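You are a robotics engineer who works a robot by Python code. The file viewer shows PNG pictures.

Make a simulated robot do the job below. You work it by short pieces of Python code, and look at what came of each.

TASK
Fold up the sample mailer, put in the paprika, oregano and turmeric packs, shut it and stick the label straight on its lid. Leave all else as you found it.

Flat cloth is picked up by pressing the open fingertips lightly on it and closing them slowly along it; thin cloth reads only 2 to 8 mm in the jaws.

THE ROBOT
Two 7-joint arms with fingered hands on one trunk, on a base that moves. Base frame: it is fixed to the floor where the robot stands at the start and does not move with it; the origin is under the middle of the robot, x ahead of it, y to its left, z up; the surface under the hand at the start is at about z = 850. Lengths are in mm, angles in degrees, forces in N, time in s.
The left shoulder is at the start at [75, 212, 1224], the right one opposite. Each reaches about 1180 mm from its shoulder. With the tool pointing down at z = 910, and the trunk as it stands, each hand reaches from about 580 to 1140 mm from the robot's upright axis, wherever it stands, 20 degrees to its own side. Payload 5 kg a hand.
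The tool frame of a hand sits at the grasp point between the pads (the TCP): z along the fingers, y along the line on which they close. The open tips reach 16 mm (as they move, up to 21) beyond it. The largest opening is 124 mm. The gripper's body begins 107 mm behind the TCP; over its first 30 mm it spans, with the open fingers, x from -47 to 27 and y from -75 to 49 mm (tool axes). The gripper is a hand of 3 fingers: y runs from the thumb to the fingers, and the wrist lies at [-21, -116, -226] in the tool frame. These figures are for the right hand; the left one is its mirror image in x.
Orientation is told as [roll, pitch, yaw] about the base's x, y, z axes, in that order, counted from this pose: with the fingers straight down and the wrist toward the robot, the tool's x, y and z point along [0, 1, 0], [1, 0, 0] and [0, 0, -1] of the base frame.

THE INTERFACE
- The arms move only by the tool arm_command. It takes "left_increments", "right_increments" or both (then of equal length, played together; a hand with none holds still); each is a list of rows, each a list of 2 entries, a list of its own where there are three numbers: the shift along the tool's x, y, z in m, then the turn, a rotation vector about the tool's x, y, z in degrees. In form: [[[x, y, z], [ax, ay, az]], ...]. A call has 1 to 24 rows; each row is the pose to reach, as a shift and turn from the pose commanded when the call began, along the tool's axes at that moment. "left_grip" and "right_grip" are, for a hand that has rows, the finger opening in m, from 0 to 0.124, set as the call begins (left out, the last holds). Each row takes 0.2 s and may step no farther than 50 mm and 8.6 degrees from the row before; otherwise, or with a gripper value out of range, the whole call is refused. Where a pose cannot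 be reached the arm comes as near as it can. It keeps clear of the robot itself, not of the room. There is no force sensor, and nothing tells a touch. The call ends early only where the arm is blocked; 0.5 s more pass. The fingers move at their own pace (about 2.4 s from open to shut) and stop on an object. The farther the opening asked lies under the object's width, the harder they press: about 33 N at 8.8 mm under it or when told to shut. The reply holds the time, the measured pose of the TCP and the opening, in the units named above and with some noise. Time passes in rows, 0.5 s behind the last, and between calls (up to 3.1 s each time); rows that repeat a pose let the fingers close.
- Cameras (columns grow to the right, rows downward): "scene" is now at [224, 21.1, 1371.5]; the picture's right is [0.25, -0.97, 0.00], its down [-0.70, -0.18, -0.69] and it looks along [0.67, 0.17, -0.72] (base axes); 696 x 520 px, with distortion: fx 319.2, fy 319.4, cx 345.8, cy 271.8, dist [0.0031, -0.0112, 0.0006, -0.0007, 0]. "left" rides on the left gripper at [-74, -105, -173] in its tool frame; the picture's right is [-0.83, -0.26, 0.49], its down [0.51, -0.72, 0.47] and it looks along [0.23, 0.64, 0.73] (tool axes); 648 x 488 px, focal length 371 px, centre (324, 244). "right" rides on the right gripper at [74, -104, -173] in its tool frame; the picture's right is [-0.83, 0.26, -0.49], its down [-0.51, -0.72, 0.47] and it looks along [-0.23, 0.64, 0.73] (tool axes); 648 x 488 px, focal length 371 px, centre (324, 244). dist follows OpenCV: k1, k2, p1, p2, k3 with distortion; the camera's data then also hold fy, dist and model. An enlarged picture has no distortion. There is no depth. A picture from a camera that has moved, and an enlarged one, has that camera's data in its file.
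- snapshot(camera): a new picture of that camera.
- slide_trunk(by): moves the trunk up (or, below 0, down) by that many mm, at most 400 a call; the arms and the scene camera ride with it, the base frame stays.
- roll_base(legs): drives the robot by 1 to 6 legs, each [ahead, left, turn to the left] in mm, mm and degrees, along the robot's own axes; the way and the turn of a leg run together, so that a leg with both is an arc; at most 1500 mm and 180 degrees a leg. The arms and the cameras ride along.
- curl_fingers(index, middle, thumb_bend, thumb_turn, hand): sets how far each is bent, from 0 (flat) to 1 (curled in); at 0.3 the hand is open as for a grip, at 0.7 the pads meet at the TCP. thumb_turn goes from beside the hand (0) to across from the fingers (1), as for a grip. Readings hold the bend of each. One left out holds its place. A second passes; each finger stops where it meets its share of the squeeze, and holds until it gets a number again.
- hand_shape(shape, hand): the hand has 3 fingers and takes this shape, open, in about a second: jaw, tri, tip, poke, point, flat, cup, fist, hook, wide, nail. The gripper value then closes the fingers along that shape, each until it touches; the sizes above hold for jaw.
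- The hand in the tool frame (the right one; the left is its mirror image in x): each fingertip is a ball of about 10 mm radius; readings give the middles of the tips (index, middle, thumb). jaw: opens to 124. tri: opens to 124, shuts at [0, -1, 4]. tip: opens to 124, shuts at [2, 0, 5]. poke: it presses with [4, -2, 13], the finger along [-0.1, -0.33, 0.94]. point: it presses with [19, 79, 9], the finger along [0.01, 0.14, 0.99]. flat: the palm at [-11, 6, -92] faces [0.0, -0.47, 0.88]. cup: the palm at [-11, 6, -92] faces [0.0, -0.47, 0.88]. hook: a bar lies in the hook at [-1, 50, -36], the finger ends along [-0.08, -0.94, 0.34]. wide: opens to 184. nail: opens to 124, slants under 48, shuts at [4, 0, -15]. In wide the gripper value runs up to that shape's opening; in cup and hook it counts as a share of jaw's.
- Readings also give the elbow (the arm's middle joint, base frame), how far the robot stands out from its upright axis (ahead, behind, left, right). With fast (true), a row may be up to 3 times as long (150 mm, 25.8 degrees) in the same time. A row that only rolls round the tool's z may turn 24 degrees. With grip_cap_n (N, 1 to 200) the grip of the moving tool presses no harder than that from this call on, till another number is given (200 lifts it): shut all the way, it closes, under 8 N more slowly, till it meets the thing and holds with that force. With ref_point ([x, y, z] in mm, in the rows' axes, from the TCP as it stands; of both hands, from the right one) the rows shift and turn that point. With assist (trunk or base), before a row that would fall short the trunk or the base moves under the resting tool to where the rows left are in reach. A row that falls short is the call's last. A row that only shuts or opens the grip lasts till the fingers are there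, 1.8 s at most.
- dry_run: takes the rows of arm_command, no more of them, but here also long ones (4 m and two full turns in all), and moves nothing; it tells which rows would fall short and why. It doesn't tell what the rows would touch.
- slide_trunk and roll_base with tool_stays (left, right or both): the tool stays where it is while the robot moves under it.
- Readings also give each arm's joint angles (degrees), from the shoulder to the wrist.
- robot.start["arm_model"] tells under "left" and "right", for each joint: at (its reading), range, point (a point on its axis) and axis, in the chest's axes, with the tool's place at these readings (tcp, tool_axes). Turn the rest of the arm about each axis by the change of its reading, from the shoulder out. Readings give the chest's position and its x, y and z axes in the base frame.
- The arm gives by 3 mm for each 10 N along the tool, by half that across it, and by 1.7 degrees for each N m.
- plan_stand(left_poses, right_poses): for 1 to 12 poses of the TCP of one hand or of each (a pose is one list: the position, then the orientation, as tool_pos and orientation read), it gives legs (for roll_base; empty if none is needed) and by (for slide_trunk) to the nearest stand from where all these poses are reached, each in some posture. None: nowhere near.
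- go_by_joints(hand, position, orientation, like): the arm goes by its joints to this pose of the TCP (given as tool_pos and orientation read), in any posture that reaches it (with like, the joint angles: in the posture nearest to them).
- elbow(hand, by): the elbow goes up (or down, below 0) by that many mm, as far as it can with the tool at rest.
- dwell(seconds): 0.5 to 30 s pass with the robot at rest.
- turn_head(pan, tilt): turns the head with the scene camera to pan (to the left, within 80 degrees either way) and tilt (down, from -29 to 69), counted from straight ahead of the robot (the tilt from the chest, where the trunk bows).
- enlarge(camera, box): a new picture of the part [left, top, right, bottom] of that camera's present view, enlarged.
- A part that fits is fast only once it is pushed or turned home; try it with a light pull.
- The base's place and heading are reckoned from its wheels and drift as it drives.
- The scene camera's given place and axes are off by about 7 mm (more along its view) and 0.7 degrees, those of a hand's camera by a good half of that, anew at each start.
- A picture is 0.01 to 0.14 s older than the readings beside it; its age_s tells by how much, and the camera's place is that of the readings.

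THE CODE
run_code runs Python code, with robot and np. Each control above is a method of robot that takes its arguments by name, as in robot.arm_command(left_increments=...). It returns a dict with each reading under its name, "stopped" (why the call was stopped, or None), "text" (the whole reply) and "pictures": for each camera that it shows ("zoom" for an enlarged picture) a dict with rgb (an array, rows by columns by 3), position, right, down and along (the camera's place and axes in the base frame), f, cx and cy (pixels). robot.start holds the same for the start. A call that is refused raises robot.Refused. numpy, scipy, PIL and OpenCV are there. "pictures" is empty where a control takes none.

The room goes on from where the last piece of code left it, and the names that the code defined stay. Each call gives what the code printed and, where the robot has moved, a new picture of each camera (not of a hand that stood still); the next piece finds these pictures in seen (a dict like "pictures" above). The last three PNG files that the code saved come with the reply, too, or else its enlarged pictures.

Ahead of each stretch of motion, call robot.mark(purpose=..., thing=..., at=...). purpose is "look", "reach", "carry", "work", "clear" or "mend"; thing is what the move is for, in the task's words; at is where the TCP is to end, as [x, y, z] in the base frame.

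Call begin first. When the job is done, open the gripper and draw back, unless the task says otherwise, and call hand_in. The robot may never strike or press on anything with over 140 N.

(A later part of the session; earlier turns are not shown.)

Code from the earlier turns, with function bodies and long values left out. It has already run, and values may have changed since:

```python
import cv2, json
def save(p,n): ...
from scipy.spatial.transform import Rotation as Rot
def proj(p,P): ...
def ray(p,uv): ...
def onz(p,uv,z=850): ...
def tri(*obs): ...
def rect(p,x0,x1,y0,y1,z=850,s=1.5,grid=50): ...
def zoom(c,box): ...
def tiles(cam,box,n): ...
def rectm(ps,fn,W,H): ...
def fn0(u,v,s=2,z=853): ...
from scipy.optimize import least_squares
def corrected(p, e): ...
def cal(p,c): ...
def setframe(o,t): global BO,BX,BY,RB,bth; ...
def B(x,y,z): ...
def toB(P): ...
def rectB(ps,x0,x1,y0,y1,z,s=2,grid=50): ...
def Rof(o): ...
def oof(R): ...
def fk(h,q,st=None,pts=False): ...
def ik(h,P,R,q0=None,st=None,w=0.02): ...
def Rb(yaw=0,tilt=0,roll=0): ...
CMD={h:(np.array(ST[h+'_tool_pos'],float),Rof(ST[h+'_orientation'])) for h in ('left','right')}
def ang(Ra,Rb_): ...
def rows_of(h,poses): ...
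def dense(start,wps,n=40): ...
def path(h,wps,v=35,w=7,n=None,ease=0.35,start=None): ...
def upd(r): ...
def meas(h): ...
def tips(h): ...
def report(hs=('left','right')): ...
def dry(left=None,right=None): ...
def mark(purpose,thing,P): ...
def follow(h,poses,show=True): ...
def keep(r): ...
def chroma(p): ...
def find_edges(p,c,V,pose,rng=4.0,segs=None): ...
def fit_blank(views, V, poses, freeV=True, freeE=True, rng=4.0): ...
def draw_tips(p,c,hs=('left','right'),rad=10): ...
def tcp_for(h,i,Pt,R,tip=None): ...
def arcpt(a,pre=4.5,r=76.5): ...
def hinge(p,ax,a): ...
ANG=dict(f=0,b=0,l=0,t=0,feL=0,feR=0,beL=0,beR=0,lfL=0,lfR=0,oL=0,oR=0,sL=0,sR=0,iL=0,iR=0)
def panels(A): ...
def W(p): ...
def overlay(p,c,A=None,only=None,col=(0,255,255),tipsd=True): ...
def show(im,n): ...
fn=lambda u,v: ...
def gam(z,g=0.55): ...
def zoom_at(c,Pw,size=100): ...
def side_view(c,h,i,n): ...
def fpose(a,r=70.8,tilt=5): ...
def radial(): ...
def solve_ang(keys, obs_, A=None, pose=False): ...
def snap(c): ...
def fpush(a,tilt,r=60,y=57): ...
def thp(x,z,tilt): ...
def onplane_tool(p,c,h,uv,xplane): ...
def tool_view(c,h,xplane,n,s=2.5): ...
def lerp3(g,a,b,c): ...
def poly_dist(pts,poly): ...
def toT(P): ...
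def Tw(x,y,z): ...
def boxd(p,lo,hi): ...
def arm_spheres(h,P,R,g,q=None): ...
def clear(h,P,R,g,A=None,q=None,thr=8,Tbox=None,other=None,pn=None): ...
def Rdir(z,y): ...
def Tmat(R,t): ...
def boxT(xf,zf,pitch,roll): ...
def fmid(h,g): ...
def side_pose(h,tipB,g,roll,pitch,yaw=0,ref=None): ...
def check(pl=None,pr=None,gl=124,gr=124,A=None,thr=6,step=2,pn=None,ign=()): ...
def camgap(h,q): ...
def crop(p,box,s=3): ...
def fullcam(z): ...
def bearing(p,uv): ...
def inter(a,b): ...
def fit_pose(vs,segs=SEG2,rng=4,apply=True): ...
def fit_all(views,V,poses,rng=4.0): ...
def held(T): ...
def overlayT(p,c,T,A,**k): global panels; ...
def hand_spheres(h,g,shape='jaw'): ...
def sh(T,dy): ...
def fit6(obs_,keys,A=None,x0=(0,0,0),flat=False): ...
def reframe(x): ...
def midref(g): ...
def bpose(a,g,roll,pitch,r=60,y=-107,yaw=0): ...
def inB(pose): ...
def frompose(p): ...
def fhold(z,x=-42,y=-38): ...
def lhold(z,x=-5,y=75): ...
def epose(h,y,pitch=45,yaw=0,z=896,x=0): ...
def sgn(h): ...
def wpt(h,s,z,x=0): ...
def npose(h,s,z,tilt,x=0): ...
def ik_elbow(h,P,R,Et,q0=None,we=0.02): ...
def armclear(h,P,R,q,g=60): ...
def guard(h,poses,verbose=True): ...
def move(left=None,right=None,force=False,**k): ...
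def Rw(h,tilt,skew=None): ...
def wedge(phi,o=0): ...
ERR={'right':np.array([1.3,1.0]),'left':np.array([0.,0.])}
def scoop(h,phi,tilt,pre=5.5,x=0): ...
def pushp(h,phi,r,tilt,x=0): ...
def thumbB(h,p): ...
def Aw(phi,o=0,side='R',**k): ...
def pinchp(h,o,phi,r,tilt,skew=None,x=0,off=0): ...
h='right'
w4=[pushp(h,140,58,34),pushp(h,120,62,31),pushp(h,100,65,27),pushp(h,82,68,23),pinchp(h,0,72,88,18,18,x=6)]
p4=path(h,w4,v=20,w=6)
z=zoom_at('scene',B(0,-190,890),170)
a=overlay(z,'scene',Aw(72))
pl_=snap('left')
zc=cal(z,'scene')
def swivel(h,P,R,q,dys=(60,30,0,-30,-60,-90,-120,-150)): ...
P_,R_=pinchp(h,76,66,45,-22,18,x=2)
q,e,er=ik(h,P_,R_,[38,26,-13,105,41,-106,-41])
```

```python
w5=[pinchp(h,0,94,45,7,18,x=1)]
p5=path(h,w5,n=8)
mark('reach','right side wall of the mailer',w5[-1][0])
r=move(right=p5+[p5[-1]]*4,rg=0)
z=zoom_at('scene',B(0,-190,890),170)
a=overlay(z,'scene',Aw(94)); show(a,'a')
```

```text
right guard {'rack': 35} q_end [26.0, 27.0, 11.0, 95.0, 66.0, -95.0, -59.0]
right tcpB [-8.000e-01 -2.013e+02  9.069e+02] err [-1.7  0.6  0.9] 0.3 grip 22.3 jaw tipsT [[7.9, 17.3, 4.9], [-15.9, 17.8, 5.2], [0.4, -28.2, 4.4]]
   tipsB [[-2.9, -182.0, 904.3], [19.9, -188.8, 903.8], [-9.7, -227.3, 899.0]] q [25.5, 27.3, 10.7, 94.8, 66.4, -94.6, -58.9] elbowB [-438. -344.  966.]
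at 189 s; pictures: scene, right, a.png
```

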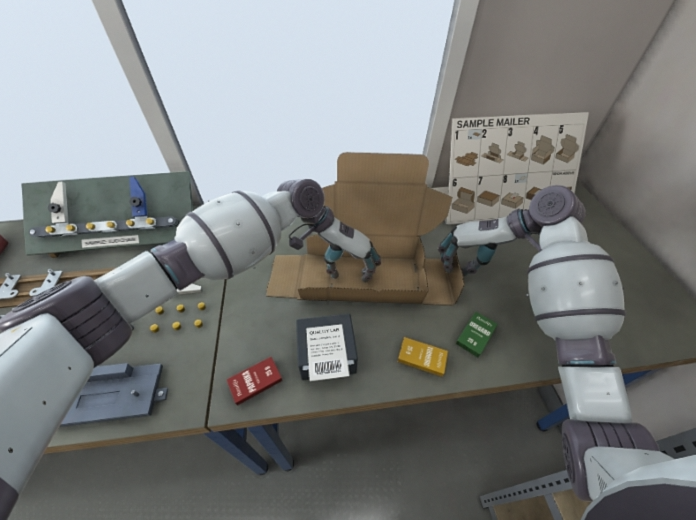

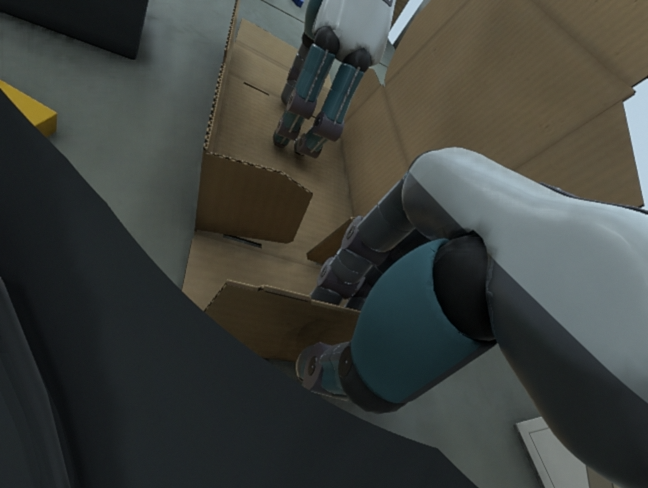

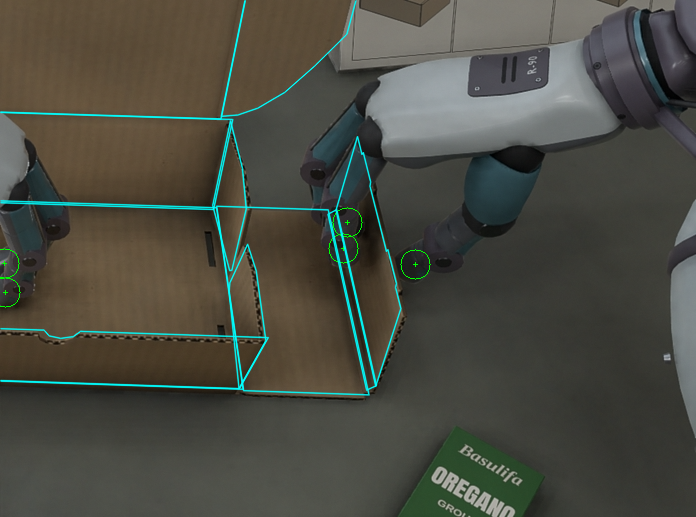

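```python
r=robot.snapshot(camera='right'); print(r['text'][:1500])
```

```text
taken
at 189 s; pictures: none, as the robot has not moved
```

```python
z=zoom_at('scene',B(0,-200,900),100)
a=overlay(z,'scene',Aw(94)); show(a,'a'); print(r.keys())
```

```text
dict_keys(['stopped', 'text', 'taken', 'pictures'])
at 189 s; pictures: a.png
```

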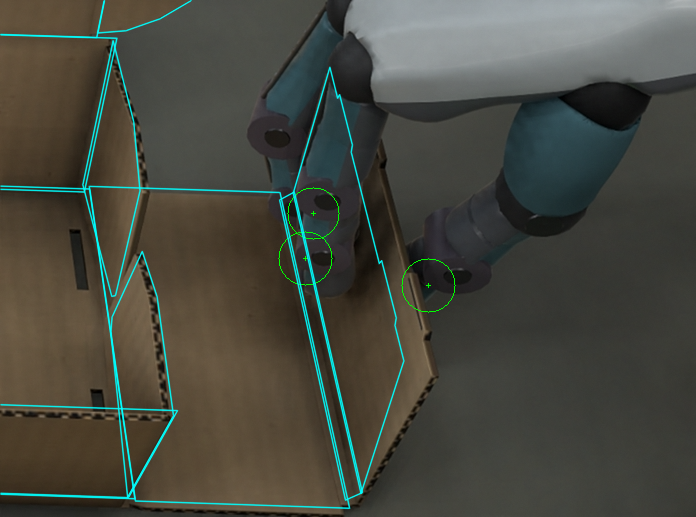

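```python
r=upd(robot.dwell(seconds=0.5)); report()
```

```text
left tcpB [ -5.9  68.1 868.8] err [-0.9 -1.9  7.3] 1.0 grip 60.2 jaw tipsT [[-7.7, 38.6, 4.9], [15.3, 40.1, 5.0], [-0.4, -40.3, 2.4]]
   tipsB [[-13.6, 29.5, 863.6], [9.4, 28.1, 863.4], [-6.4, 108.4, 866.8]] q [67.4, 19.3, -71.3, 77.5, 86.9, -65.0, -53.3] elbowB [-323.  461. 1119.]
right tcpB [-7.000e-01 -2.014e+02  9.069e+02] err [-1.6  0.5  0.9] 0.3 grip 1.1 jaw tipsT [[9.3, 1.1, 3.7], [-15.6, 9.1, 4.6], [0.1, -14.3, 3.1]]
   tipsB [[-9.1, -197.0, 903.5], [17.1, -197.0, 903.3], [-5.1, -214.4, 902.0]] q [25.5, 27.3, 10.7, 94.7, 66.4, -94.7, -59.0] elbowB [-441. -346.  966.]
at 189 s; pictures: scene, right
```

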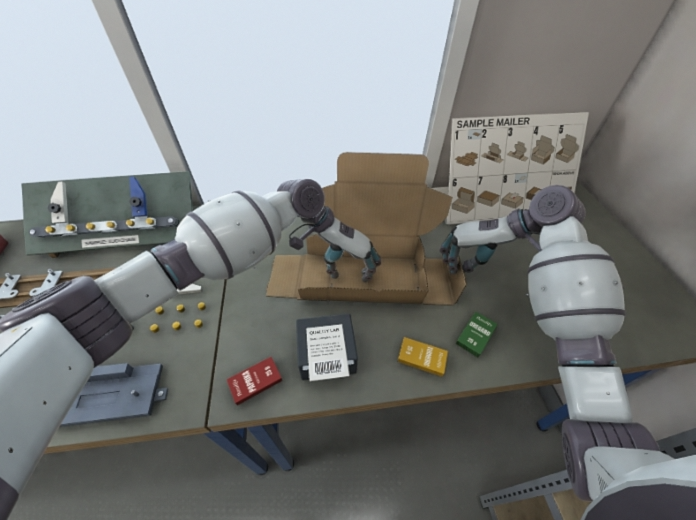

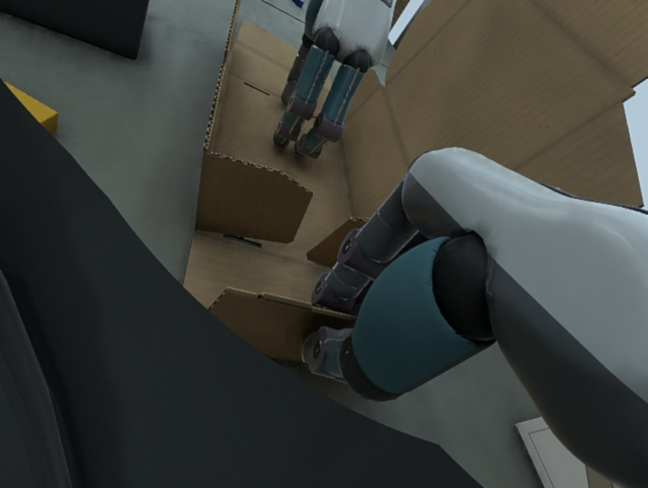

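```python
w6=[pinchp(h,78*t,87-21*t,45,7-29*t,18,x=1,off=-4) for t in np.linspace(0.1,1,10)]
p6=path(h,w6,v=12,w=3.5)
mark('work','right side wall of the mailer',w6[-1][0])
r=move(right=p6); report(('left',))
z=zoom_at('scene',B(0,-130,910),170)
a=overlay(z,'scene',Aw(66,78)); show(a,'a')
```

```text
right guard {'rack': 36} q_end [38.0, 26.0, -14.0, 105.0, 41.0, -106.0, -40.0]
right tcpB [ -1.2 -94.8 965.2] err [-2.1  0.3  3.3] 0.8 grip 0.1 jaw tipsT [[9.4, 1.3, 4.2], [-16.4, 8.1, 4.9], [-2.0, -17.4, 3.0]]
   tipsB [[-9.7, -92.7, 959.6], [17.0, -94.1, 960.0], [-4.6, -111.8, 969.1]] q [39.2, 28.9, -17.1, 104.9, 43.3, -104.6, -37.7] elbowB [-348. -323. 1009.]
left tcpB [ -6.   68.6 869.1] err [-1.  -1.4  7.6] 0.9 grip 59.9 jaw tipsT [[-7.7, 38.6, 4.9], [15.9, 40.5, 4.9], [-0.4, -40.3, 2.4]]
   tipsB [[-13.5, 30.0, 863.8], [10.1, 28.2, 863.8], [-6.5, 108.9, 867.1]] q [67.3, 19.2, -71.4, 77.4, 86.8, -64.9, -53.3] elbowB [-327.  462. 1123.]
at 192 s; pictures: scene, right, a.png
```

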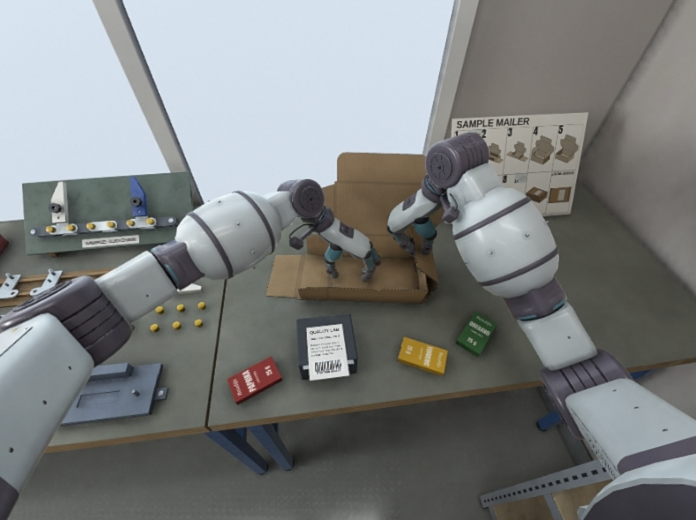

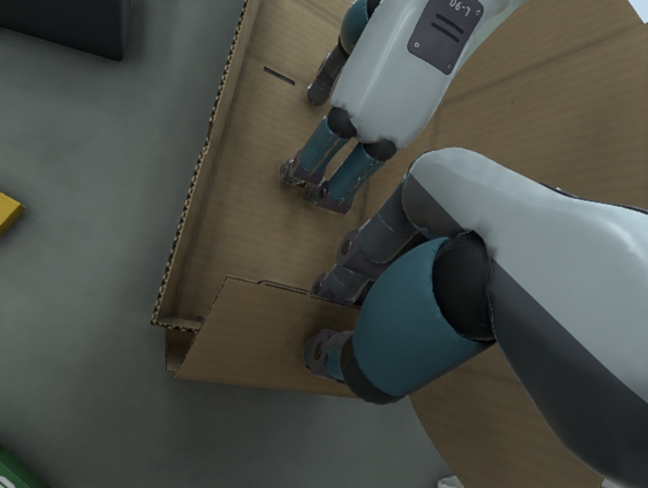

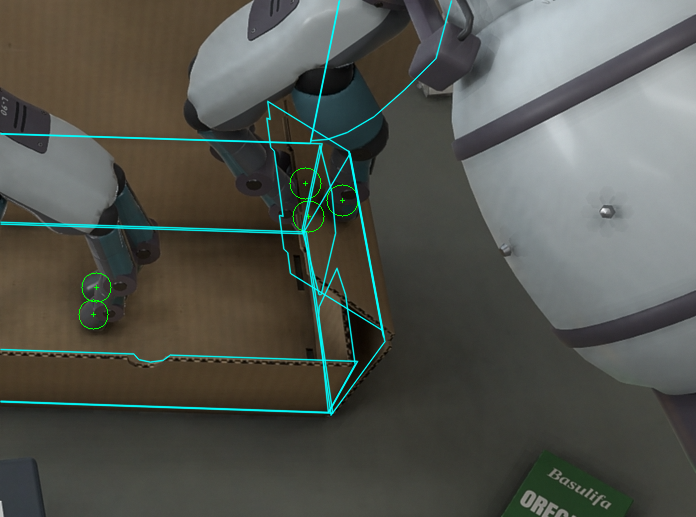

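```python
z=zoom_at('scene',B(-50,-125,915),90); show(gam(z['rgb'],0.7) if False else overlay(z,'scene',Aw(66,73),only=('oR','sR','iR','f','feR'),tipsd=False),'a')
pr_=snap('right'); show(cv2.resize(overlay(pr_,'right',Aw(66,73),only=('oR','sR','iR','f','feR','base'),tipsd=False),None,fx=1.5,fy=1.5),'b')
```

```text
at 192 s; pictures: a.png, b.png
```

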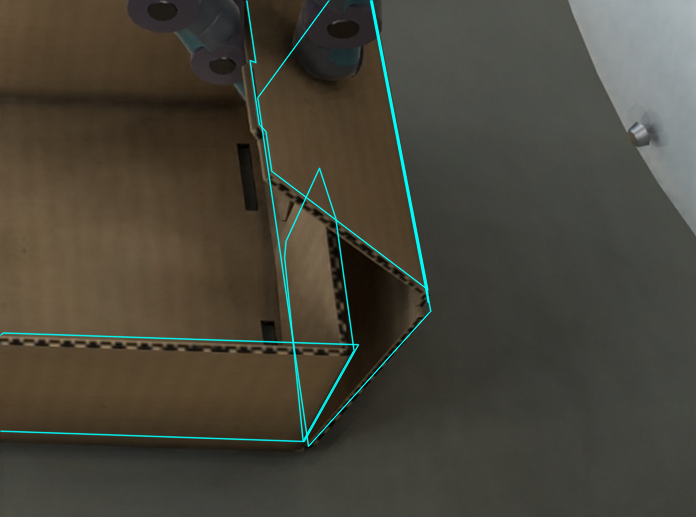

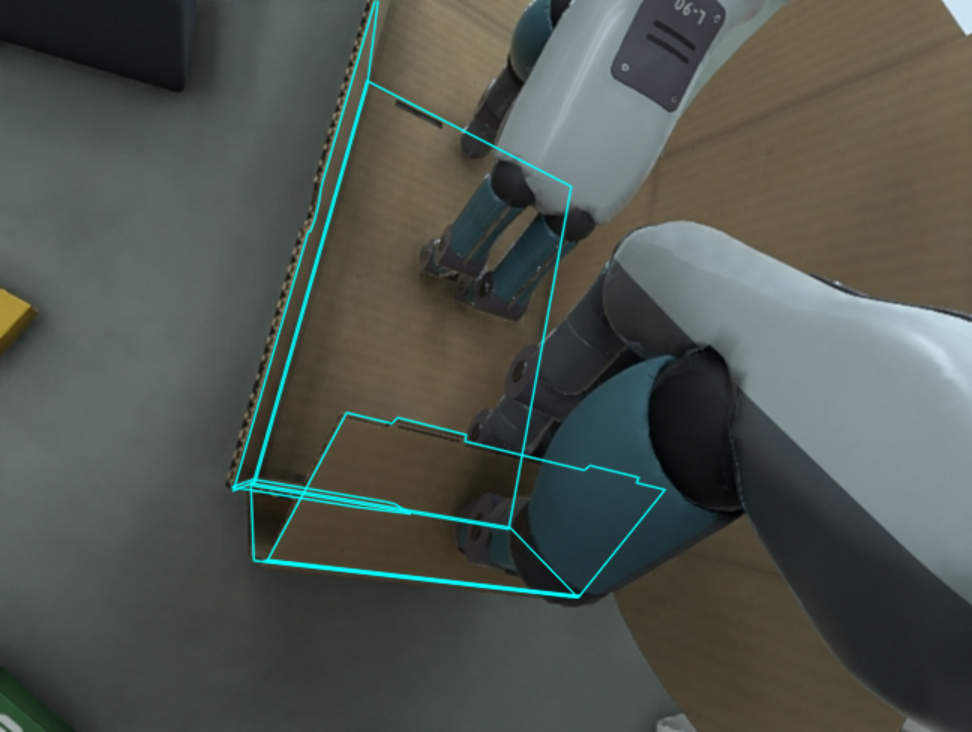

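```python
def thT(g): return np.array([0,-(g/2+10.3),np.interp(g,[0,55,124],[4,3.8,2])])
def thp(h,s,z,tilt,g,x=-8,skew=None):
    R=Rw(h,tilt,skew); return (wpt(h,s+ERR[h][0],z+ERR[h][1],x)-R@thT(g),R)
w7=[pinchp(h,66,72,50,-14,18,x=1,off=0),(lambda R:(wpt(h,140,962,4),R))(Rw(h,6)),thp(h,222,915,30,124,x=-14)]
p7=[CMD[h]]+path(h,w7,n=10)
for p in p7: print(toB(p[0]).round(0),end=' ')
print()
guard(h,p7)
gl_=[min(124,i*10.5) for i in range(len(p7))]
check(pr=p7[4:],gl=60,gr=gl_[4:],A=Aw(94,35),thr=15,step=1)
check(pr=p7[4:],gl=60,gr=gl_[4:],A=Aw(94,45),thr=15,step=1)
```

```text
[  1. -95. 962.] [   1. -104.  965.] [   1. -115.  967.] [   2. -122.  966.] [   3. -129.  964.] [   4. -137.  963.] [   5. -144.  960.] [   6. -150.  958.] [   7. -156.  956.] [   8. -161.  954.] [   8. -165.  952.] 
right guard {'rack': 42} q_end [27.0, 23.0, 17.0, 89.0, 83.0, -93.0, -59.0]
n 7 {'R:thumb_tip/iR': (6.0, 0), 'R:middle_tip/iR': (12.0, 4)}
   right [27.0, 23.0, 18.0, 89.0, 83.0, -94.0, -60.0] elbow [-430. -311.  957.]
n 7 {'R:index_tip/iR': (4.0, 3), 'R:middle_tip/iR': (-6.0, 3), 'R:middle/iR': (12.0, 2), 'R:index/iR': (14.0, 2)}
   right [27.0, 23.0, 18.0, 89.0, 83.0, -94.0, -60.0] elbow [-430. -311.  957.]
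at 192 s; pictures: none, as the robot has not moved
```

```python
def tcpp(h,s,z,tilt,x=0,skew=None): return (wpt(h,s,z,x),Rw(h,tilt,skew))
p7=path(h,[tcpp(h,120,966,-10,1)],n=5)+path(h,[tcpp(h,135,965,10,3)],n=4,start=tcpp(h,120,966,-10,1),ease=0)+path(h,[thp(h,218,912,34,124,x=-14)],n=4,start=tcpp(h,135,965,10,3),ease=0.2)
gl_=[min(124,(i+1)*10.) for i in range(len(p7))]
check(pr=p7[4:],gl=60,gr=gl_[4:],A=Aw(94,35),thr=15,step=1)
check(pr=p7[4:],gl=60,gr=gl_[4:],A=Aw(94,45),thr=15,step=1)
mark('reach','right side wall of the mailer',p7[-1][0])
r=move(right=p7,rg=124)
z=zoom_at('scene',B(0,-140,910),170)
a=overlay(z,'scene',Aw(94,35)); show(a,'a')
```

```text
n 9 {'R:thumb_tip/iR': (6.0, 0)}
   right [27.0, 22.0, 19.0, 88.0, 86.0, -94.0, -61.0] elbow [-432. -307.  954.]
n 9 {'R:middle_tip/iR': (12.0, 8)}
   right [27.0, 22.0, 19.0, 88.0, 86.0, -94.0, -61.0] elbow [-432. -307.  954.]
right guard {'rack': 44} q_end [27.0, 22.0, 18.0, 88.0, 86.0, -93.0, -60.0]
right tcpB [   6.6 -161.8  954.5] err [-1.6  1.7  1.1] 0.4 grip 118.3 jaw tipsT [[8.5, 70.6, 3.6], [-16.1, 71.9, 5.7], [0.0, -73.3, 2.0]]
   tipsB [[20.6, -102.3, 991.0], [44.4, -106.8, 986.2], [-16.1, -218.0, 913.2]] q [26.3, 23.1, 17.6, 88.0, 87.3, -92.3, -60.2] elbowB [-433. -315.  956.]
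at 195 s; pictures: scene, right, a.png
```

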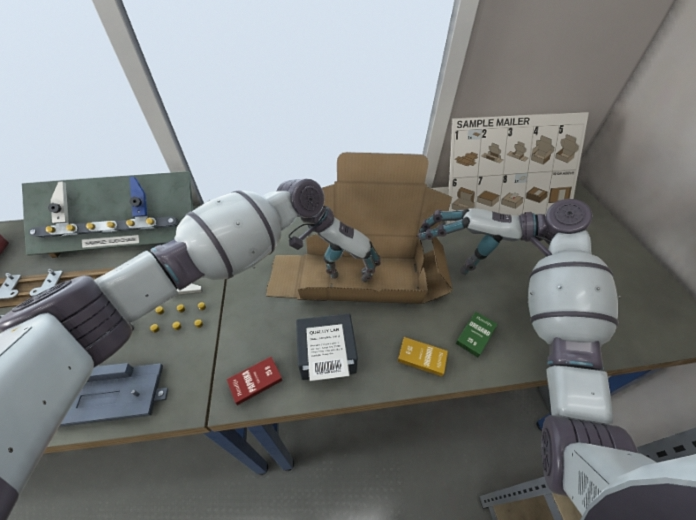

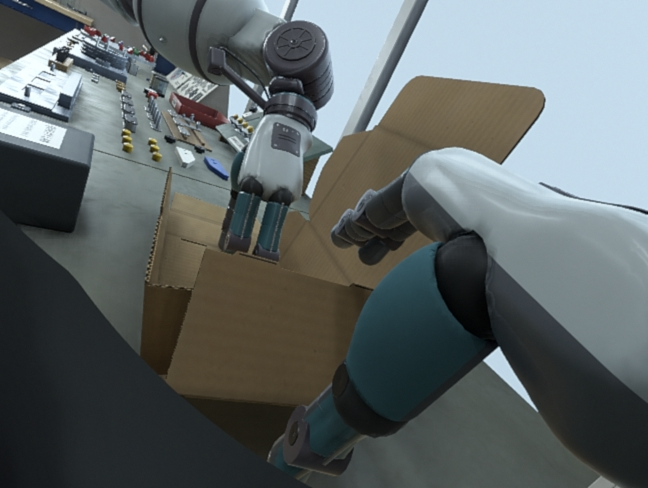

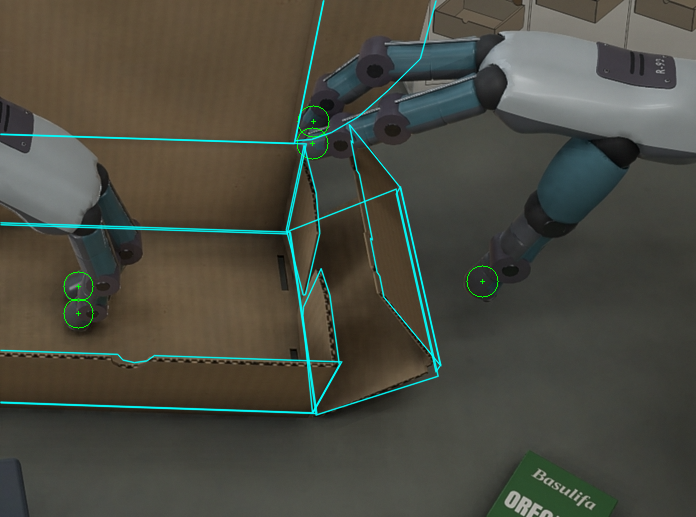

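```python
def sz(h,c): b=toB(c); return np.c_[b[:,1]*sgn(h),b[:,2]],b[:,0]
def segd(P,a,u,L):
    t=np.clip((P-a)@u,0,L); return np.linalg.norm(P-a-t[:,None]*u,axis=1),t
def sim2d(h,poses,gs,th0=37,ph0=93,pr=True):
    out=[]; th=th0; ph=ph0
    for (P_,R_),g in zip(poses,gs):
        n,c,r=hand_spheres(h,g); c=P_+c@R_.T; S,X=sz(h,c)
        mt=np.isin(n,['thumb','thumb_tip']); mf=np.isin(n,['index','index_tip','middle','middle_tip'])
        for th in np.arange(th0,100,.5):
            u=np.array([np.cos(np.radians(th)),np.sin(np.radians(th))]); a=np.array([120.3,851]); nn=np.array([u[1],-u[0]])
            d,t=segd(S[mt],a,u,80); side=((S[mt]-a)@nn>0)|((S[mt]-a)@u>80)
            if ((d-r[mt]-1)>0).all() and side.all(): break
        rt=t[np.argmin(d-r[mt])]
        for ph in np.arange(max(ph0,ph-10),200,.5):
            a,u=wedge(ph,th); nn=np.array([u[1],-u[0]]); d,t=segd(S[mf],a,u,75); side=((S[mf]-a)@nn>0)|((S[mf]-a)@u>75)
            if ((d-r[mf]-1)>0).all() and side.all(): break
        k=np.argmin(d-r[mf]); out.append((th,ph))
        if pr: print(f'g{g:4.0f} th{th:5.1f} rt{rt:3.0f} ph{ph:6.1f} psi{th+ph:6.1f} finger gap{(d-r[mf]-1)[k]:5.1f} r{((S[mf][k]-a)@u):4.0f} above{((S[mf][k]-a)@nn):4.0f}',n[mf][k],'edge',(a+77.6*u).round(0))
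    return out
def rows_key(keys,n):
    K=np.array(keys,float); t=np.arange(1,n+1)
    return np.array([np.interp(t,K[:,0],K[:,i]) for i in range(1,K.shape[1])]).T
# row, s, z, tilt, g(assumed), x
K1=rows_key([(0,218,912,34,124,-14),(3,193,888,43,104,-12),(5,177,892,47,86,-11),(8,158,906,48,60,-10),(10,148,913,46,50,-9),(12,141,916,42,50,-8)],12)
p8=[thp(h,s,z,t,g,x) for s,z,t,g,x in K1]
for rate in (10,6.5):
    print('rate',rate); sim2d(h,p8,[max(50,124-rate*(i+1)) for i in range(12)])
guard(h,p8)
```

```text
rate 10
g 114 th 37.0 rt 80 ph  93.0 psi 130.0 finger gap 18.0 r 103 above  -8 middle_tip edge [134. 964.]
g 104 th 37.0 rt 80 ph  93.0 psi 130.0 finger gap 12.8 r  96 above -12 middle_tip edge [134. 964.]
g  94 th 38.5 rt 80 ph  93.0 psi 131.5 finger gap  5.3 r  90 above  -8 middle_tip edge [131. 965.]
g  84 th 44.0 rt 75 ph 105.5 psi 149.5 finger gap  0.0 r  76 above  11 middle_tip edge [109. 952.]
g  74 th 50.0 rt 70 ph 102.0 psi 152.0 finger gap  0.0 r  66 above  11 middle_tip edge [101. 954.]
g  64 th 57.0 rt 69 ph  97.5 psi 154.5 finger gap  0.2 r  55 above  11 middle_tip edge [ 91. 957.]
g  54 th 64.0 rt 68 ph  93.0 psi 157.0 finger gap  0.6 r  43 above  12 middle_tip edge [ 81. 958.]
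g  50 th 68.5 rt 68 ph  93.0 psi 161.5 finger gap  3.8 r  38 above  15 middle_tip edge [ 72. 955.]
g  50 th 72.0 rt 68 ph  93.0 psi 165.0 finger gap  5.9 r  36 above  17 middle_tip edge [ 66. 952.]
g  50 th 75.0 rt 68 ph  93.0 psi 168.0 finger gap  7.8 r  35 above  19 middle_tip edge [ 61. 949.]
g  50 th 78.0 rt 68 ph  93.0 psi 171.0 finger gap  8.7 r  35 above  20 middle_tip edge [ 56. 945.]
g  50 th 81.0 rt 69 ph  93.0 psi 174.0 finger gap  9.9 r  34 above  21 middle_tip edge [ 51. 942.]
rate 6.5
g 118 th 37.0 rt 80 ph  93.0 psi 130.0 finger gap 19.7 r 104 above  -9 middle_tip edge [134. 964.]
g 111 th 37.0 rt 80 ph  93.0 psi 130.0 finger gap 16.0 r  99 above -12 middle_tip edge [134. 964.]
g 104 th 37.0 rt 80 ph  93.0 psi 130.0 finger gap 12.3 r  96 above -10 middle_tip edge [134. 964.]
g  98 th 39.0 rt 77 ph  93.0 psi 132.0 finger gap  8.5 r  93 above  -7 middle_tip edge [130. 965.]
g  92 th 43.5 rt 71 ph  93.0 psi 136.5 finger gap  0.7 r  87 above  -1 middle_tip edge [121. 965.]
g  85 th 49.0 rt 69 ph 101.5 psi 150.5 finger gap  0.5 r  76 above  11 middle_tip edge [103. 955.]
g  78 th 54.5 rt 67 ph  97.0 psi 151.5 finger gap  0.2 r  69 above  11 middle_tip edge [ 96. 959.]
g  72 th 60.5 rt 66 ph  93.0 psi 153.5 finger gap  1.4 r  61 above  12 middle_tip edge [ 87. 960.]
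g  66 th 66.0 rt 66 ph  93.0 psi 159.0 finger gap  4.8 r  53 above  16 middle_tip edge [ 77. 957.]
g  59 th 71.5 rt 67 ph  93.0 psi 164.5 finger gap  7.6 r  45 above  19 middle_tip edge [ 67. 952.]
g  52 th 77.0 rt 68 ph  93.0 psi 170.0 finger gap  8.8 r  37 above  20 middle_tip edge [ 58. 947.]
g  50 th 81.0 rt 69 ph  93.0 psi 174.0 finger gap  9.9 r  34 above  21 middle_tip edge [ 51. 942.]
right guard {'table': 50, 'oregano': 38} q_end [25.0, 18.0, 18.0, 87.0, 90.0, -91.0, -62.0]
at 195 s; pictures: none, as the robot has not moved
```

```python
K1=rows_key([(0,218,912,34,124,-14),(3,192,886,43,124,-14),(5,175,891,46,124,-14),(7,162,901,46,124,-14),(8,157,905,46,124,-14)],8)
p8=[thp(h,s,z,t,g,x) for s,z,t,g,x in K1]
sim2d(h,p8,[124]*8)
K2=rows_key([(0,157,905,46,124,-14),(1,155,907,46,122,-14),(5,148,912,44,85,-11),(9,143,915,38,50,-9),(10,141,915,34,50,-8)],10)
p9=[thp(h,s,z,t,g,x) for s,z,t,g,x in K2]
for rate in (10,6.5):
    print('rate',rate); sim2d(h,p9,[max(50,124-rate*(i+1)) for i in range(10)])
guard(h,p8+p9)
check(pr=p8,gl=60,gr=124,A=lambda t:Aw(93,37+29*max(0,(t-0.3)/0.7)),thr=15,step=1)
check(pr=p9,gl=60,gr=list(K2[:,3]),A=lambda t:Aw(93,66+15*t),thr=15,step=1)
```

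```text
g 124 th 37.0 rt 80 ph  93.0 psi 130.0 finger gap 25.8 r 110 above -11 middle_tip edge [134. 964.]
g 124 th 37.0 rt 80 ph  93.0 psi 130.0 finger gap 28.1 r 111 above -16 middle_tip edge [134. 964.]
g 124 th 37.0 rt 80 ph  93.0 psi 130.0 finger gap 29.5 r 113 above -14 middle_tip edge [134. 964.]
g 124 th 40.5 rt 80 ph  93.0 psi 133.5 finger gap 31.0 r 116 above  -8 middle_tip edge [127. 965.]
g 124 th 46.0 rt 68 ph  93.0 psi 139.0 finger gap 29.8 r 115 above  -5 middle_tip edge [116. 965.]
g 124 th 53.0 rt 67 ph  93.0 psi 146.0 finger gap 28.2 r 113 above   9 middle_tip edge [102. 964.]
g 124 th 60.5 rt 66 ph  93.0 psi 153.5 finger gap 30.3 r 108 above  24 middle_tip edge [ 87. 960.]
g 124 th 65.5 rt 66 ph  93.0 psi 158.5 finger gap 35.1 r 105 above  35 middle_tip edge [ 78. 957.]
rate 10
g 114 th 71.0 rt 67 ph  93.0 psi 164.0 finger gap 35.0 r  90 above  43 middle_tip edge [ 68. 953.]
g 104 th 73.0 rt 68 ph  93.0 psi 166.0 finger gap 31.1 r  81 above  42 middle_tip edge [ 64. 951.]
g  94 th 75.0 rt 68 ph  93.0 psi 168.0 finger gap 28.6 r  71 above  40 middle_tip edge [ 61. 949.]
g  84 th 77.0 rt 68 ph  93.0 psi 170.0 finger gap 26.2 r  61 above  37 middle_tip edge [ 58. 947.]
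g  74 th 78.5 rt 69 ph  93.0 psi 171.5 finger gap 22.9 r  53 above  34 middle_tip edge [ 55. 945.]
g  64 th 80.5 rt 69 ph  93.0 psi 173.5 finger gap 18.3 r  44 above  29 middle_tip edge [ 52. 943.]
g  54 th 82.0 rt 70 ph  93.0 psi 175.0 finger gap 13.3 r  37 above  24 middle_tip edge [ 50. 941.]
g  50 th 81.5 rt 69 ph  93.0 psi 174.5 finger gap  8.8 r  35 above  20 middle_tip edge [ 50. 941.]
g  50 th 79.5 rt 68 ph  93.0 psi 172.5 finger gap  4.6 r  37 above  16 middle_tip edge [ 54. 944.]
g  50 th 81.0 rt 68 ph  93.0 psi 174.0 finger gap  1.6 r  39 above  13 middle_tip edge [ 51. 942.]
rate 6.5
g 118 th 69.5 rt 67 ph  93.0 psi 162.5 finger gap 35.3 r  95 above  42 middle_tip edge [ 71. 954.]
g 111 th 70.5 rt 67 ph  93.0 psi 163.5 finger gap 31.0 r  89 above  40 middle_tip edge [ 69. 953.]
g 104 th 71.0 rt 67 ph  93.0 psi 164.0 finger gap 26.8 r  84 above  37 middle_tip edge [ 68. 953.]
g  98 th 72.0 rt 67 ph  93.0 psi 165.0 finger gap 23.7 r  77 above  35 middle_tip edge [ 66. 952.]
g  92 th 72.5 rt 67 ph  93.0 psi 165.5 finger gap 20.8 r  72 above  32 middle_tip edge [ 65. 951.]
g  85 th 73.0 rt 67 ph  93.0 psi 166.0 finger gap 16.3 r  67 above  27 middle_tip edge [ 64. 951.]
g  78 th 73.0 rt 67 ph  93.0 psi 166.0 finger gap 11.5 r  63 above  22 middle_tip edge [ 64. 951.]
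g  72 th 73.5 rt 67 ph  93.0 psi 166.5 finger gap  7.5 r  58 above  18 middle_tip edge [ 64. 950.]
g  66 th 73.5 rt 67 ph  93.0 psi 166.5 finger gap  3.2 r  54 above  14 middle_tip edge [ 64. 950.]
g  59 th 77.5 rt 67 ph  93.0 psi 170.5 finger gap  0.8 r  48 above  12 middle_tip edge [ 57. 946.]
right guard {'oregano': 45} q_end [25.0, 20.0, 15.0, 90.0, 84.0, -90.0, -60.0]
n 8 {'R:thumb_tip/oR': (1.0, 6), 'R:thumb_tip/sR': (3.0, 6), 'R:thumb_tip/iR': (8.0, 2)}
   right [26.0, 17.0, 19.0, 86.0, 92.0, -91.0, -62.0] elbow [-438. -270.  939.]
n 10 {'R:thumb_tip/oR': (-1.0, 0), 'R:thumb_tip/sR': (2.0, 0), 'R:thumb_tip/iR': (8.0, 0), 'R:middle_tip/iR': (3.0, 9), 'R:index_tip/iR': (6.0, 9)}
   right [25.0, 20.0, 15.0, 90.0, 84.0, -90.0, -60.0] elbow [-443. -292.  943.]
at 195 s; pictures: none, as the robot has not moved
```

```python
K2=rows_key([(0,157,905,46,124,-14),(1,155,906,45.5,122,-14),(5,148,909,40,85,-11),(8,143,911,32,60,-9),(9,141,911,29,60,-8)],9)
p9=[thp(h,s,z,t,g,x) for s,z,t,g,x in K2]
sim2d(h,p9,[max(60,124-7*(i+1)) for i in range(9)])
mark('work','right side wall of the mailer',p9[-1][0])
r=move(right=p8,quiet=True); report(('right',))
r=move(right=p9,rg=60); report(('left',))
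z=zoom_at('scene',B(0,-110,910),170)
a=overlay(z,'scene',Aw(97,80)); show(a,'a')
```

```text
g 117 th 69.5 rt 66 ph  93.0 psi 162.5 finger gap 33.5 r  95 above  40 middle_tip edge [ 71. 954.]
g 110 th 70.5 rt 65 ph  93.0 psi 163.5 finger gap 27.2 r  89 above  35 middle_tip edge [ 69. 953.]
g 103 th 71.0 rt 65 ph  93.0 psi 164.0 finger gap 21.0 r  84 above  31 middle_tip edge [ 68. 953.]
g  96 th 72.0 rt 65 ph  93.0 psi 165.0 finger gap 15.9 r  79 above  27 middle_tip edge [ 66. 952.]
g  89 th 72.5 rt 64 ph  93.0 psi 165.5 finger gap 11.2 r  74 above  22 middle_tip edge [ 65. 951.]
g  82 th 73.5 rt 64 ph  93.0 psi 166.5 finger gap  5.9 r  69 above  17 middle_tip edge [ 64. 950.]
g  75 th 74.5 rt 64 ph  93.0 psi 167.5 finger gap  1.0 r  63 above  12 middle_tip edge [ 62. 949.]
g  68 th 75.5 rt 64 ph  96.5 psi 172.0 finger gap  0.1 r  57 above  11 middle_tip edge [ 59. 943.]
g  61 th 80.0 rt 64 ph  98.0 psi 178.0 finger gap  0.3 r  50 above  11 middle_tip edge [ 52. 936.]
right guard {'oregano': 45} q_end [26.0, 17.0, 19.0, 86.0, 92.0, -91.0, -62.0]
right tcpB [   4.9 -111.5  958.7] err [-3.3  0.7  1.6] 0.3 grip 123.7 jaw tipsT [[8.5, 70.6, 3.6], [-16.1, 71.9, 5.7], [0.0, -73.3, 2.0]]
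   tipsB [[18.9, -60.7, 1006.6], [42.7, -64.1, 1001.0], [-17.8, -158.0, 906.8]] q [26.1, 17.2, 19.1, 86.3, 92.8, -90.5, -61.3] elbowB [-441. -268.  936.]
right guard {'oregano': 51} q_end [26.0, 21.0, 13.0, 92.0, 81.0, -89.0, -58.0]
right tcpB [   2.  -109.7  933.6] err [-2.3  0.9 -0.4] 0.2 grip 81.8 jaw tipsT [[9.7, 38.5, 5.3], [-16.1, 41.2, 3.6], [-0.4, -54.6, 5.2]]
   tipsB [[4.8, -72.5, 948.2], [30.1, -78.4, 947.7], [-14.3, -152.6, 903.5]] q [25.5, 20.8, 12.8, 92.2, 80.5, -89.5, -58.1] elbowB [-440. -295.  944.]
left tcpB [ -4.6  68.4 869.5] err [ 0.4 -1.6  8. ] 1.2 grip 60.6 jaw tipsT [[-8.8, 40.0, 4.1], [15.8, 40.4, 4.2], [-0.4, -40.3, 2.4]]
   tipsB [[-13.3, 28.4, 865.2], [11.3, 28.0, 865.1], [-5.1, 108.7, 867.3]] q [67.3, 19.3, -71.3, 77.4, 86.9, -65.0, -53.4] elbowB [-327.  462. 1123.]
at 200 s; pictures: scene, right, a.png
```

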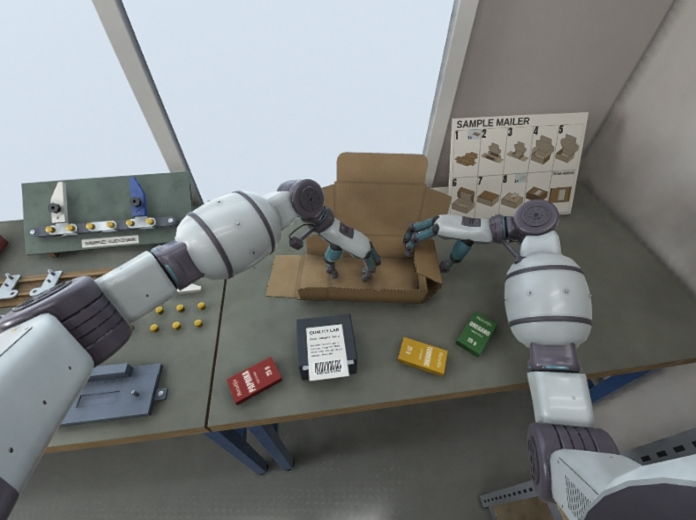

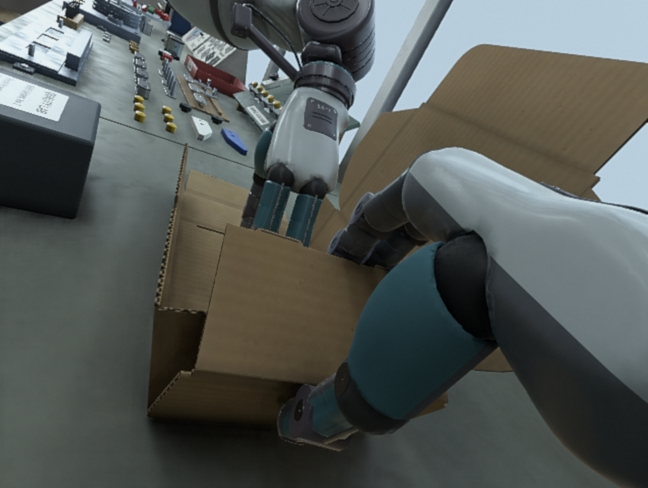

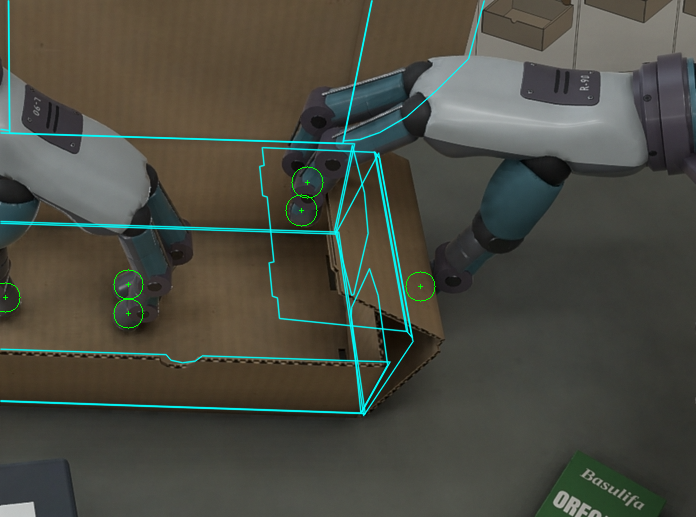

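```python
r=upd(robot.dwell(seconds=0.5)); report(('right',))
z=zoom_at('scene',B(0,-110,930),110); show(z['rgb'].astype(np.uint8),'a')
z2=zoom_at('right',B(0,-90,945),260); show(z2['rgb'].astype(np.uint8),'b')
z3=zoom_at('left',B(0,-90,945),260); show(z3['rgb'].astype(np.uint8),'c')
```

```text
right tcpB [   2.7 -110.4  933.9] err [-1.6  0.2 -0.1] 0.6 grip 69.3 jaw tipsT [[9.2, 31.3, 3.8], [-16.0, 36.9, 3.5], [0.0, -53.5, 3.4]]
   tipsB [[3.5, -80.1, 946.5], [29.2, -82.6, 946.3], [-13.4, -153.0, 905.7]] q [25.5, 20.8, 12.9, 92.0, 80.6, -89.5, -58.4] elbowB [-440. -295.  944.]
at 201 s; pictures: scene, right, a.png, b.png, c.png
```

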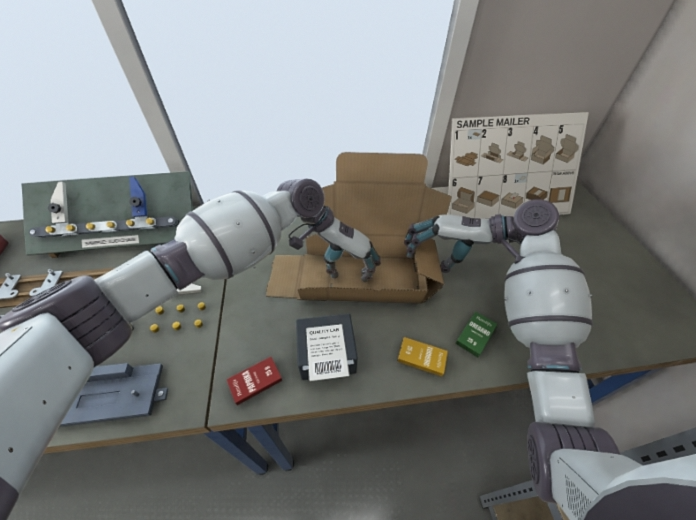

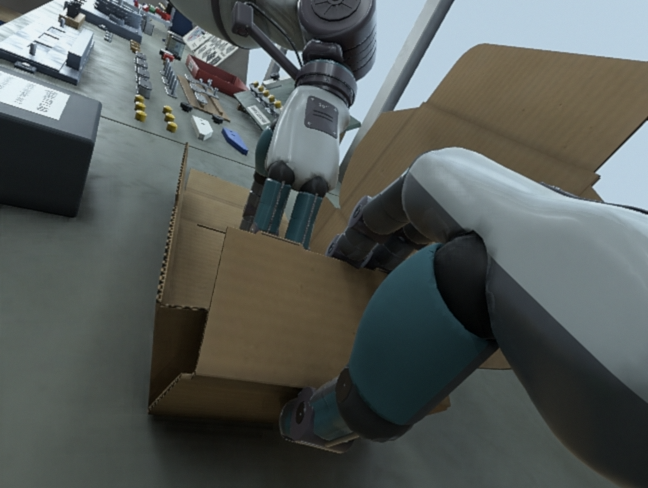

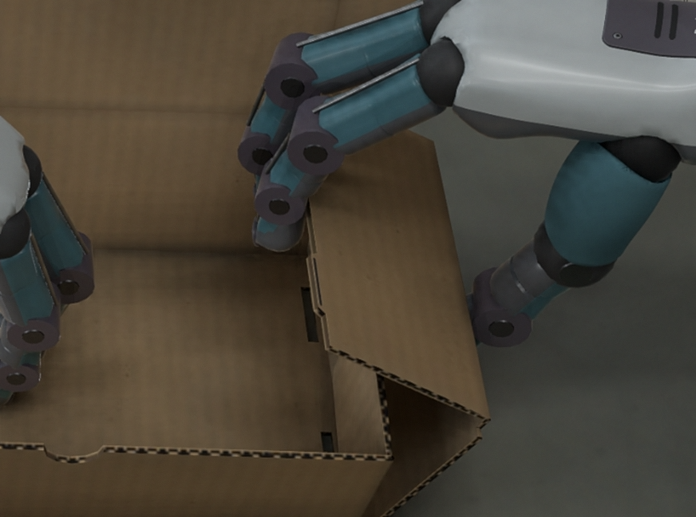

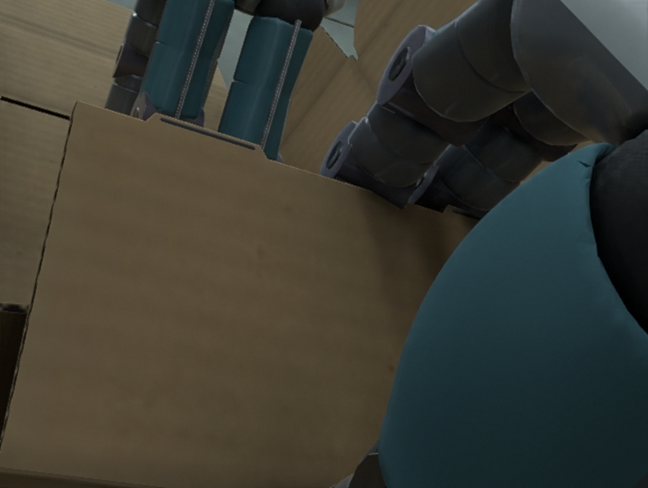

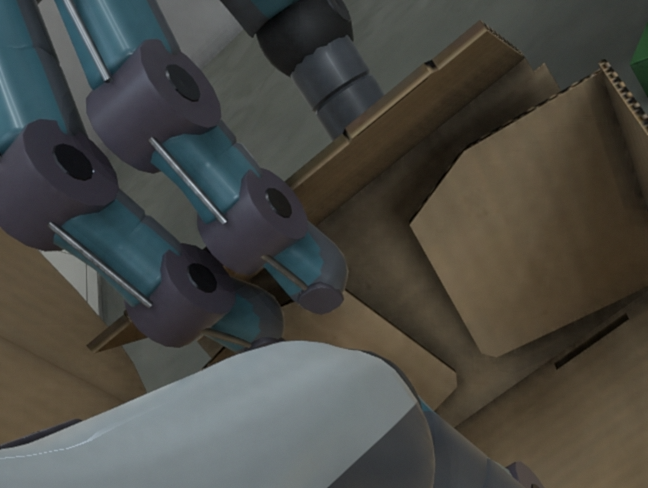

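```python
def fitwing(obs_,side='R',o0=65,ph0=93,free=True):
    def f(x):
        pn=panels(Aw(x[1],x[0],side,f=x[5])); T=Tmat(Rot.from_euler('z',x[4],degrees=True).as_matrix(),[x[2],x[3],0]); r=[]
        for p,c,n,i,uv in obs_:
            pt=pn[n][i] if np.isscalar(i) else pn[n][list(i)].mean(0)
            r.append(proj(cal(p,c),W(T[:3,:3]@pt+T[:3,3]))-uv)
        r.append(x[2:5]*(0.3 if free else 100)); r.append([(x[5]-ANG['f'])*0.2])
        return np.concatenate(r)
    s=least_squares(f,[o0,ph0,0,0,0,ANG['f']],loss='soft_l1',f_scale=2)
    print(dict(zip(['o','phi','x','y','yaw','f'],s.x.round(1).tolist())),np.hypot(*s.fun[:2*len(obs_)].reshape(-1,2).T).round(0).tolist()); return s.x
pr_=snap('right')
ob=[(z,'scene','iR',0,(486,417)),(z,'scene','iR',1,(329,348)),(z,'scene','iR',11,(432,139)),(z,'scene','f',7 if False else 1,(391,457)),(z,'scene','f',4,(72,460)),
    (pr_,'right','iR',1,(228,227)),(pr_,'right','iR',0,(194,374)),(pr_,'right','oR',0,(149,412)),(pr_,'right','f',1,(157,302))]
x=fitwing(ob)
show(overlay(z,'scene',Aw(x[1],x[0])),'a')
```

```text
{'o': 60.6, 'phi': 91.0, 'x': 0.1, 'y': 2.9, 'yaw': 0.1, 'f': 76.2} [2.0, 1.0, 3.0, 3.0, 2.0, 3.0, 3.0, 4.0, 1.0]
at 201 s; pictures: a.png
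```

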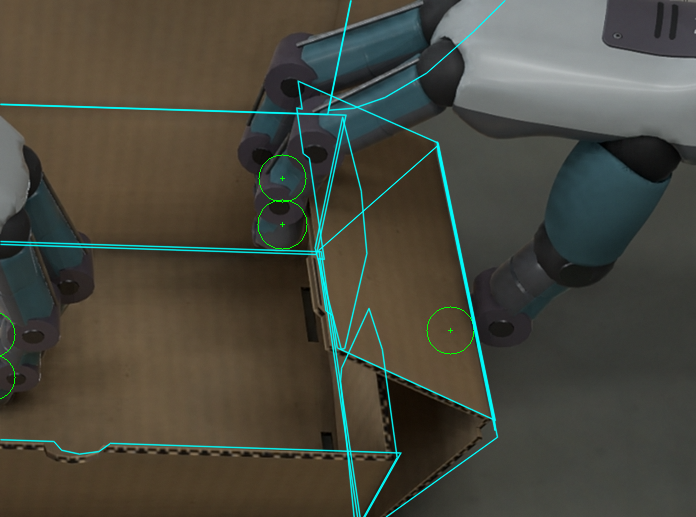

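```python
reframe([0,2.5,0]); ANG['f']=77
def thq(h,s,z,tilt,tT,x=-10,skew=None):
    R=Rw(h,tilt,skew); return (wpt(h,s+ERR[h][0],z+ERR[h][1],x)-R@np.array(tT),R)
tT=[0,-53.5,3.4]
print(toB(CMD[h][0]+CMD[h][1]@np.array(tT)))
pa=[thq(h,154,905,29,tT,-11)]*2+[thq(h,153,905.5,33,tT,-11)]+path(h,[thq(h,150,907,44,tT,-11),thq(h,143,910,46,tT,-11)],start=thq(h,153,905.5,33,tT,-11),n=4)
mark('mend','right side wall of the mailer',pa[-1][0])
r=move(right=pa,rg=86)
z=zoom_at('scene',B(0,-110,930),130); show(overlay(z,'scene',Aw(93,77)),'a')
```

```text
[ -12.0707625  -155.88666368  906.09852166]
right guard {'oregano': 44} q_end [26.0, 17.0, 19.0, 86.0, 92.0, -91.0, -62.0]
right tcpB [   3.8 -110.1  950.5] err [-1.5  1.4  0.4] 0.3 grip 95.9 jaw tipsT [[9.1, 51.4, 5.0], [-15.6, 52.1, 3.8], [-0.3, -64.2, 4.1]]
   tipsB [[11.0, -70.7, 984.4], [34.7, -76.8, 980.7], [-15.4, -149.3, 903.2]] q [25.7, 16.9, 18.9, 85.8, 92.6, -90.6, -62.4] elbowB [-445. -271.  936.]
at 203 s; pictures: scene, right, a.png
```

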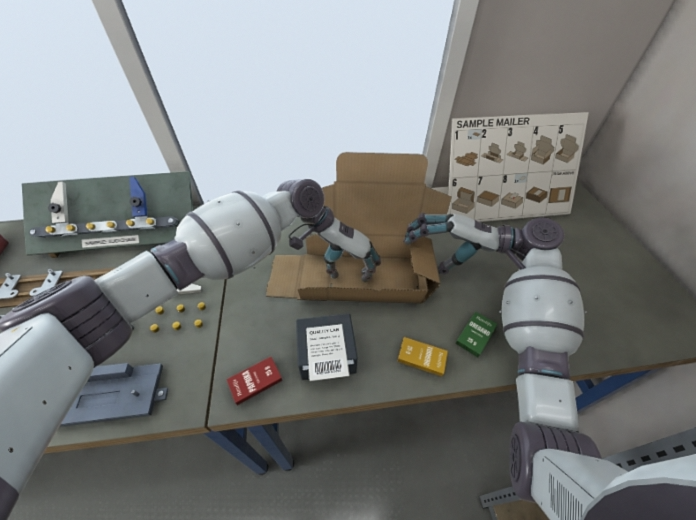

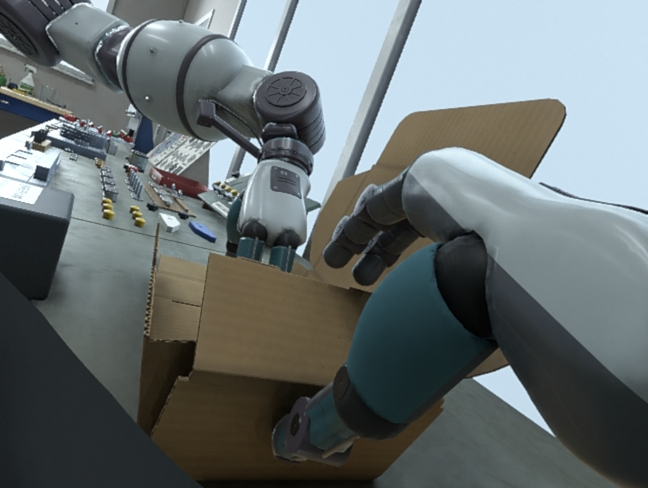

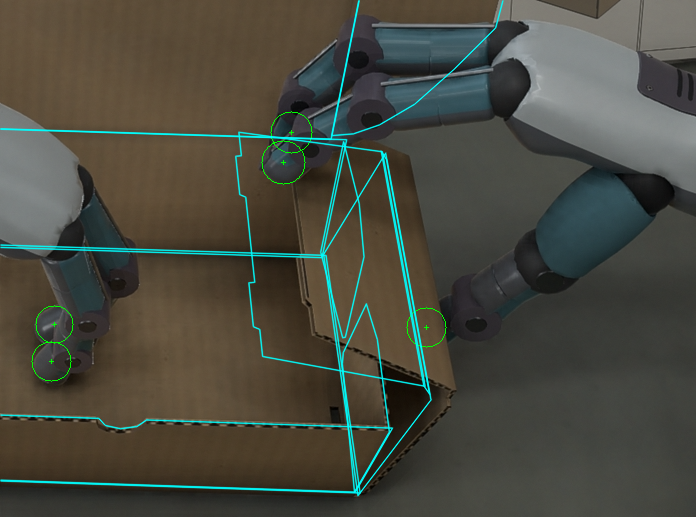

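```python
pr_=snap('right')
z2=zoom_at('right',B(-40,-130,900),330); show(overlay(z2,'right',Aw(92,66),only=('oR','iR','sR','f')),'b')
ob=[(z,'scene','iR',0,(454,388)),(z,'scene','iR',1,(313,334)),(z,'scene','iR',11,(409,155)),(z,'scene','f',1,(391,431)),
    (pr_,'right','iR',1,(210,253)),(pr_,'right','iR',0,(192,373)),(pr_,'right','oR',0,(150,435)),(pr_,'right','f',1,(143,335))]
x=fitwing(ob)
```

```text
{'o': 66.2, 'phi': 88.4, 'x': 1.6, 'y': 1.0, 'yaw': -0.1, 'f': 75.1} [2.0, 1.0, 1.0, 2.0, 5.0, 2.0, 39.0, 1.0]
at 203 s; pictures: b.png
```

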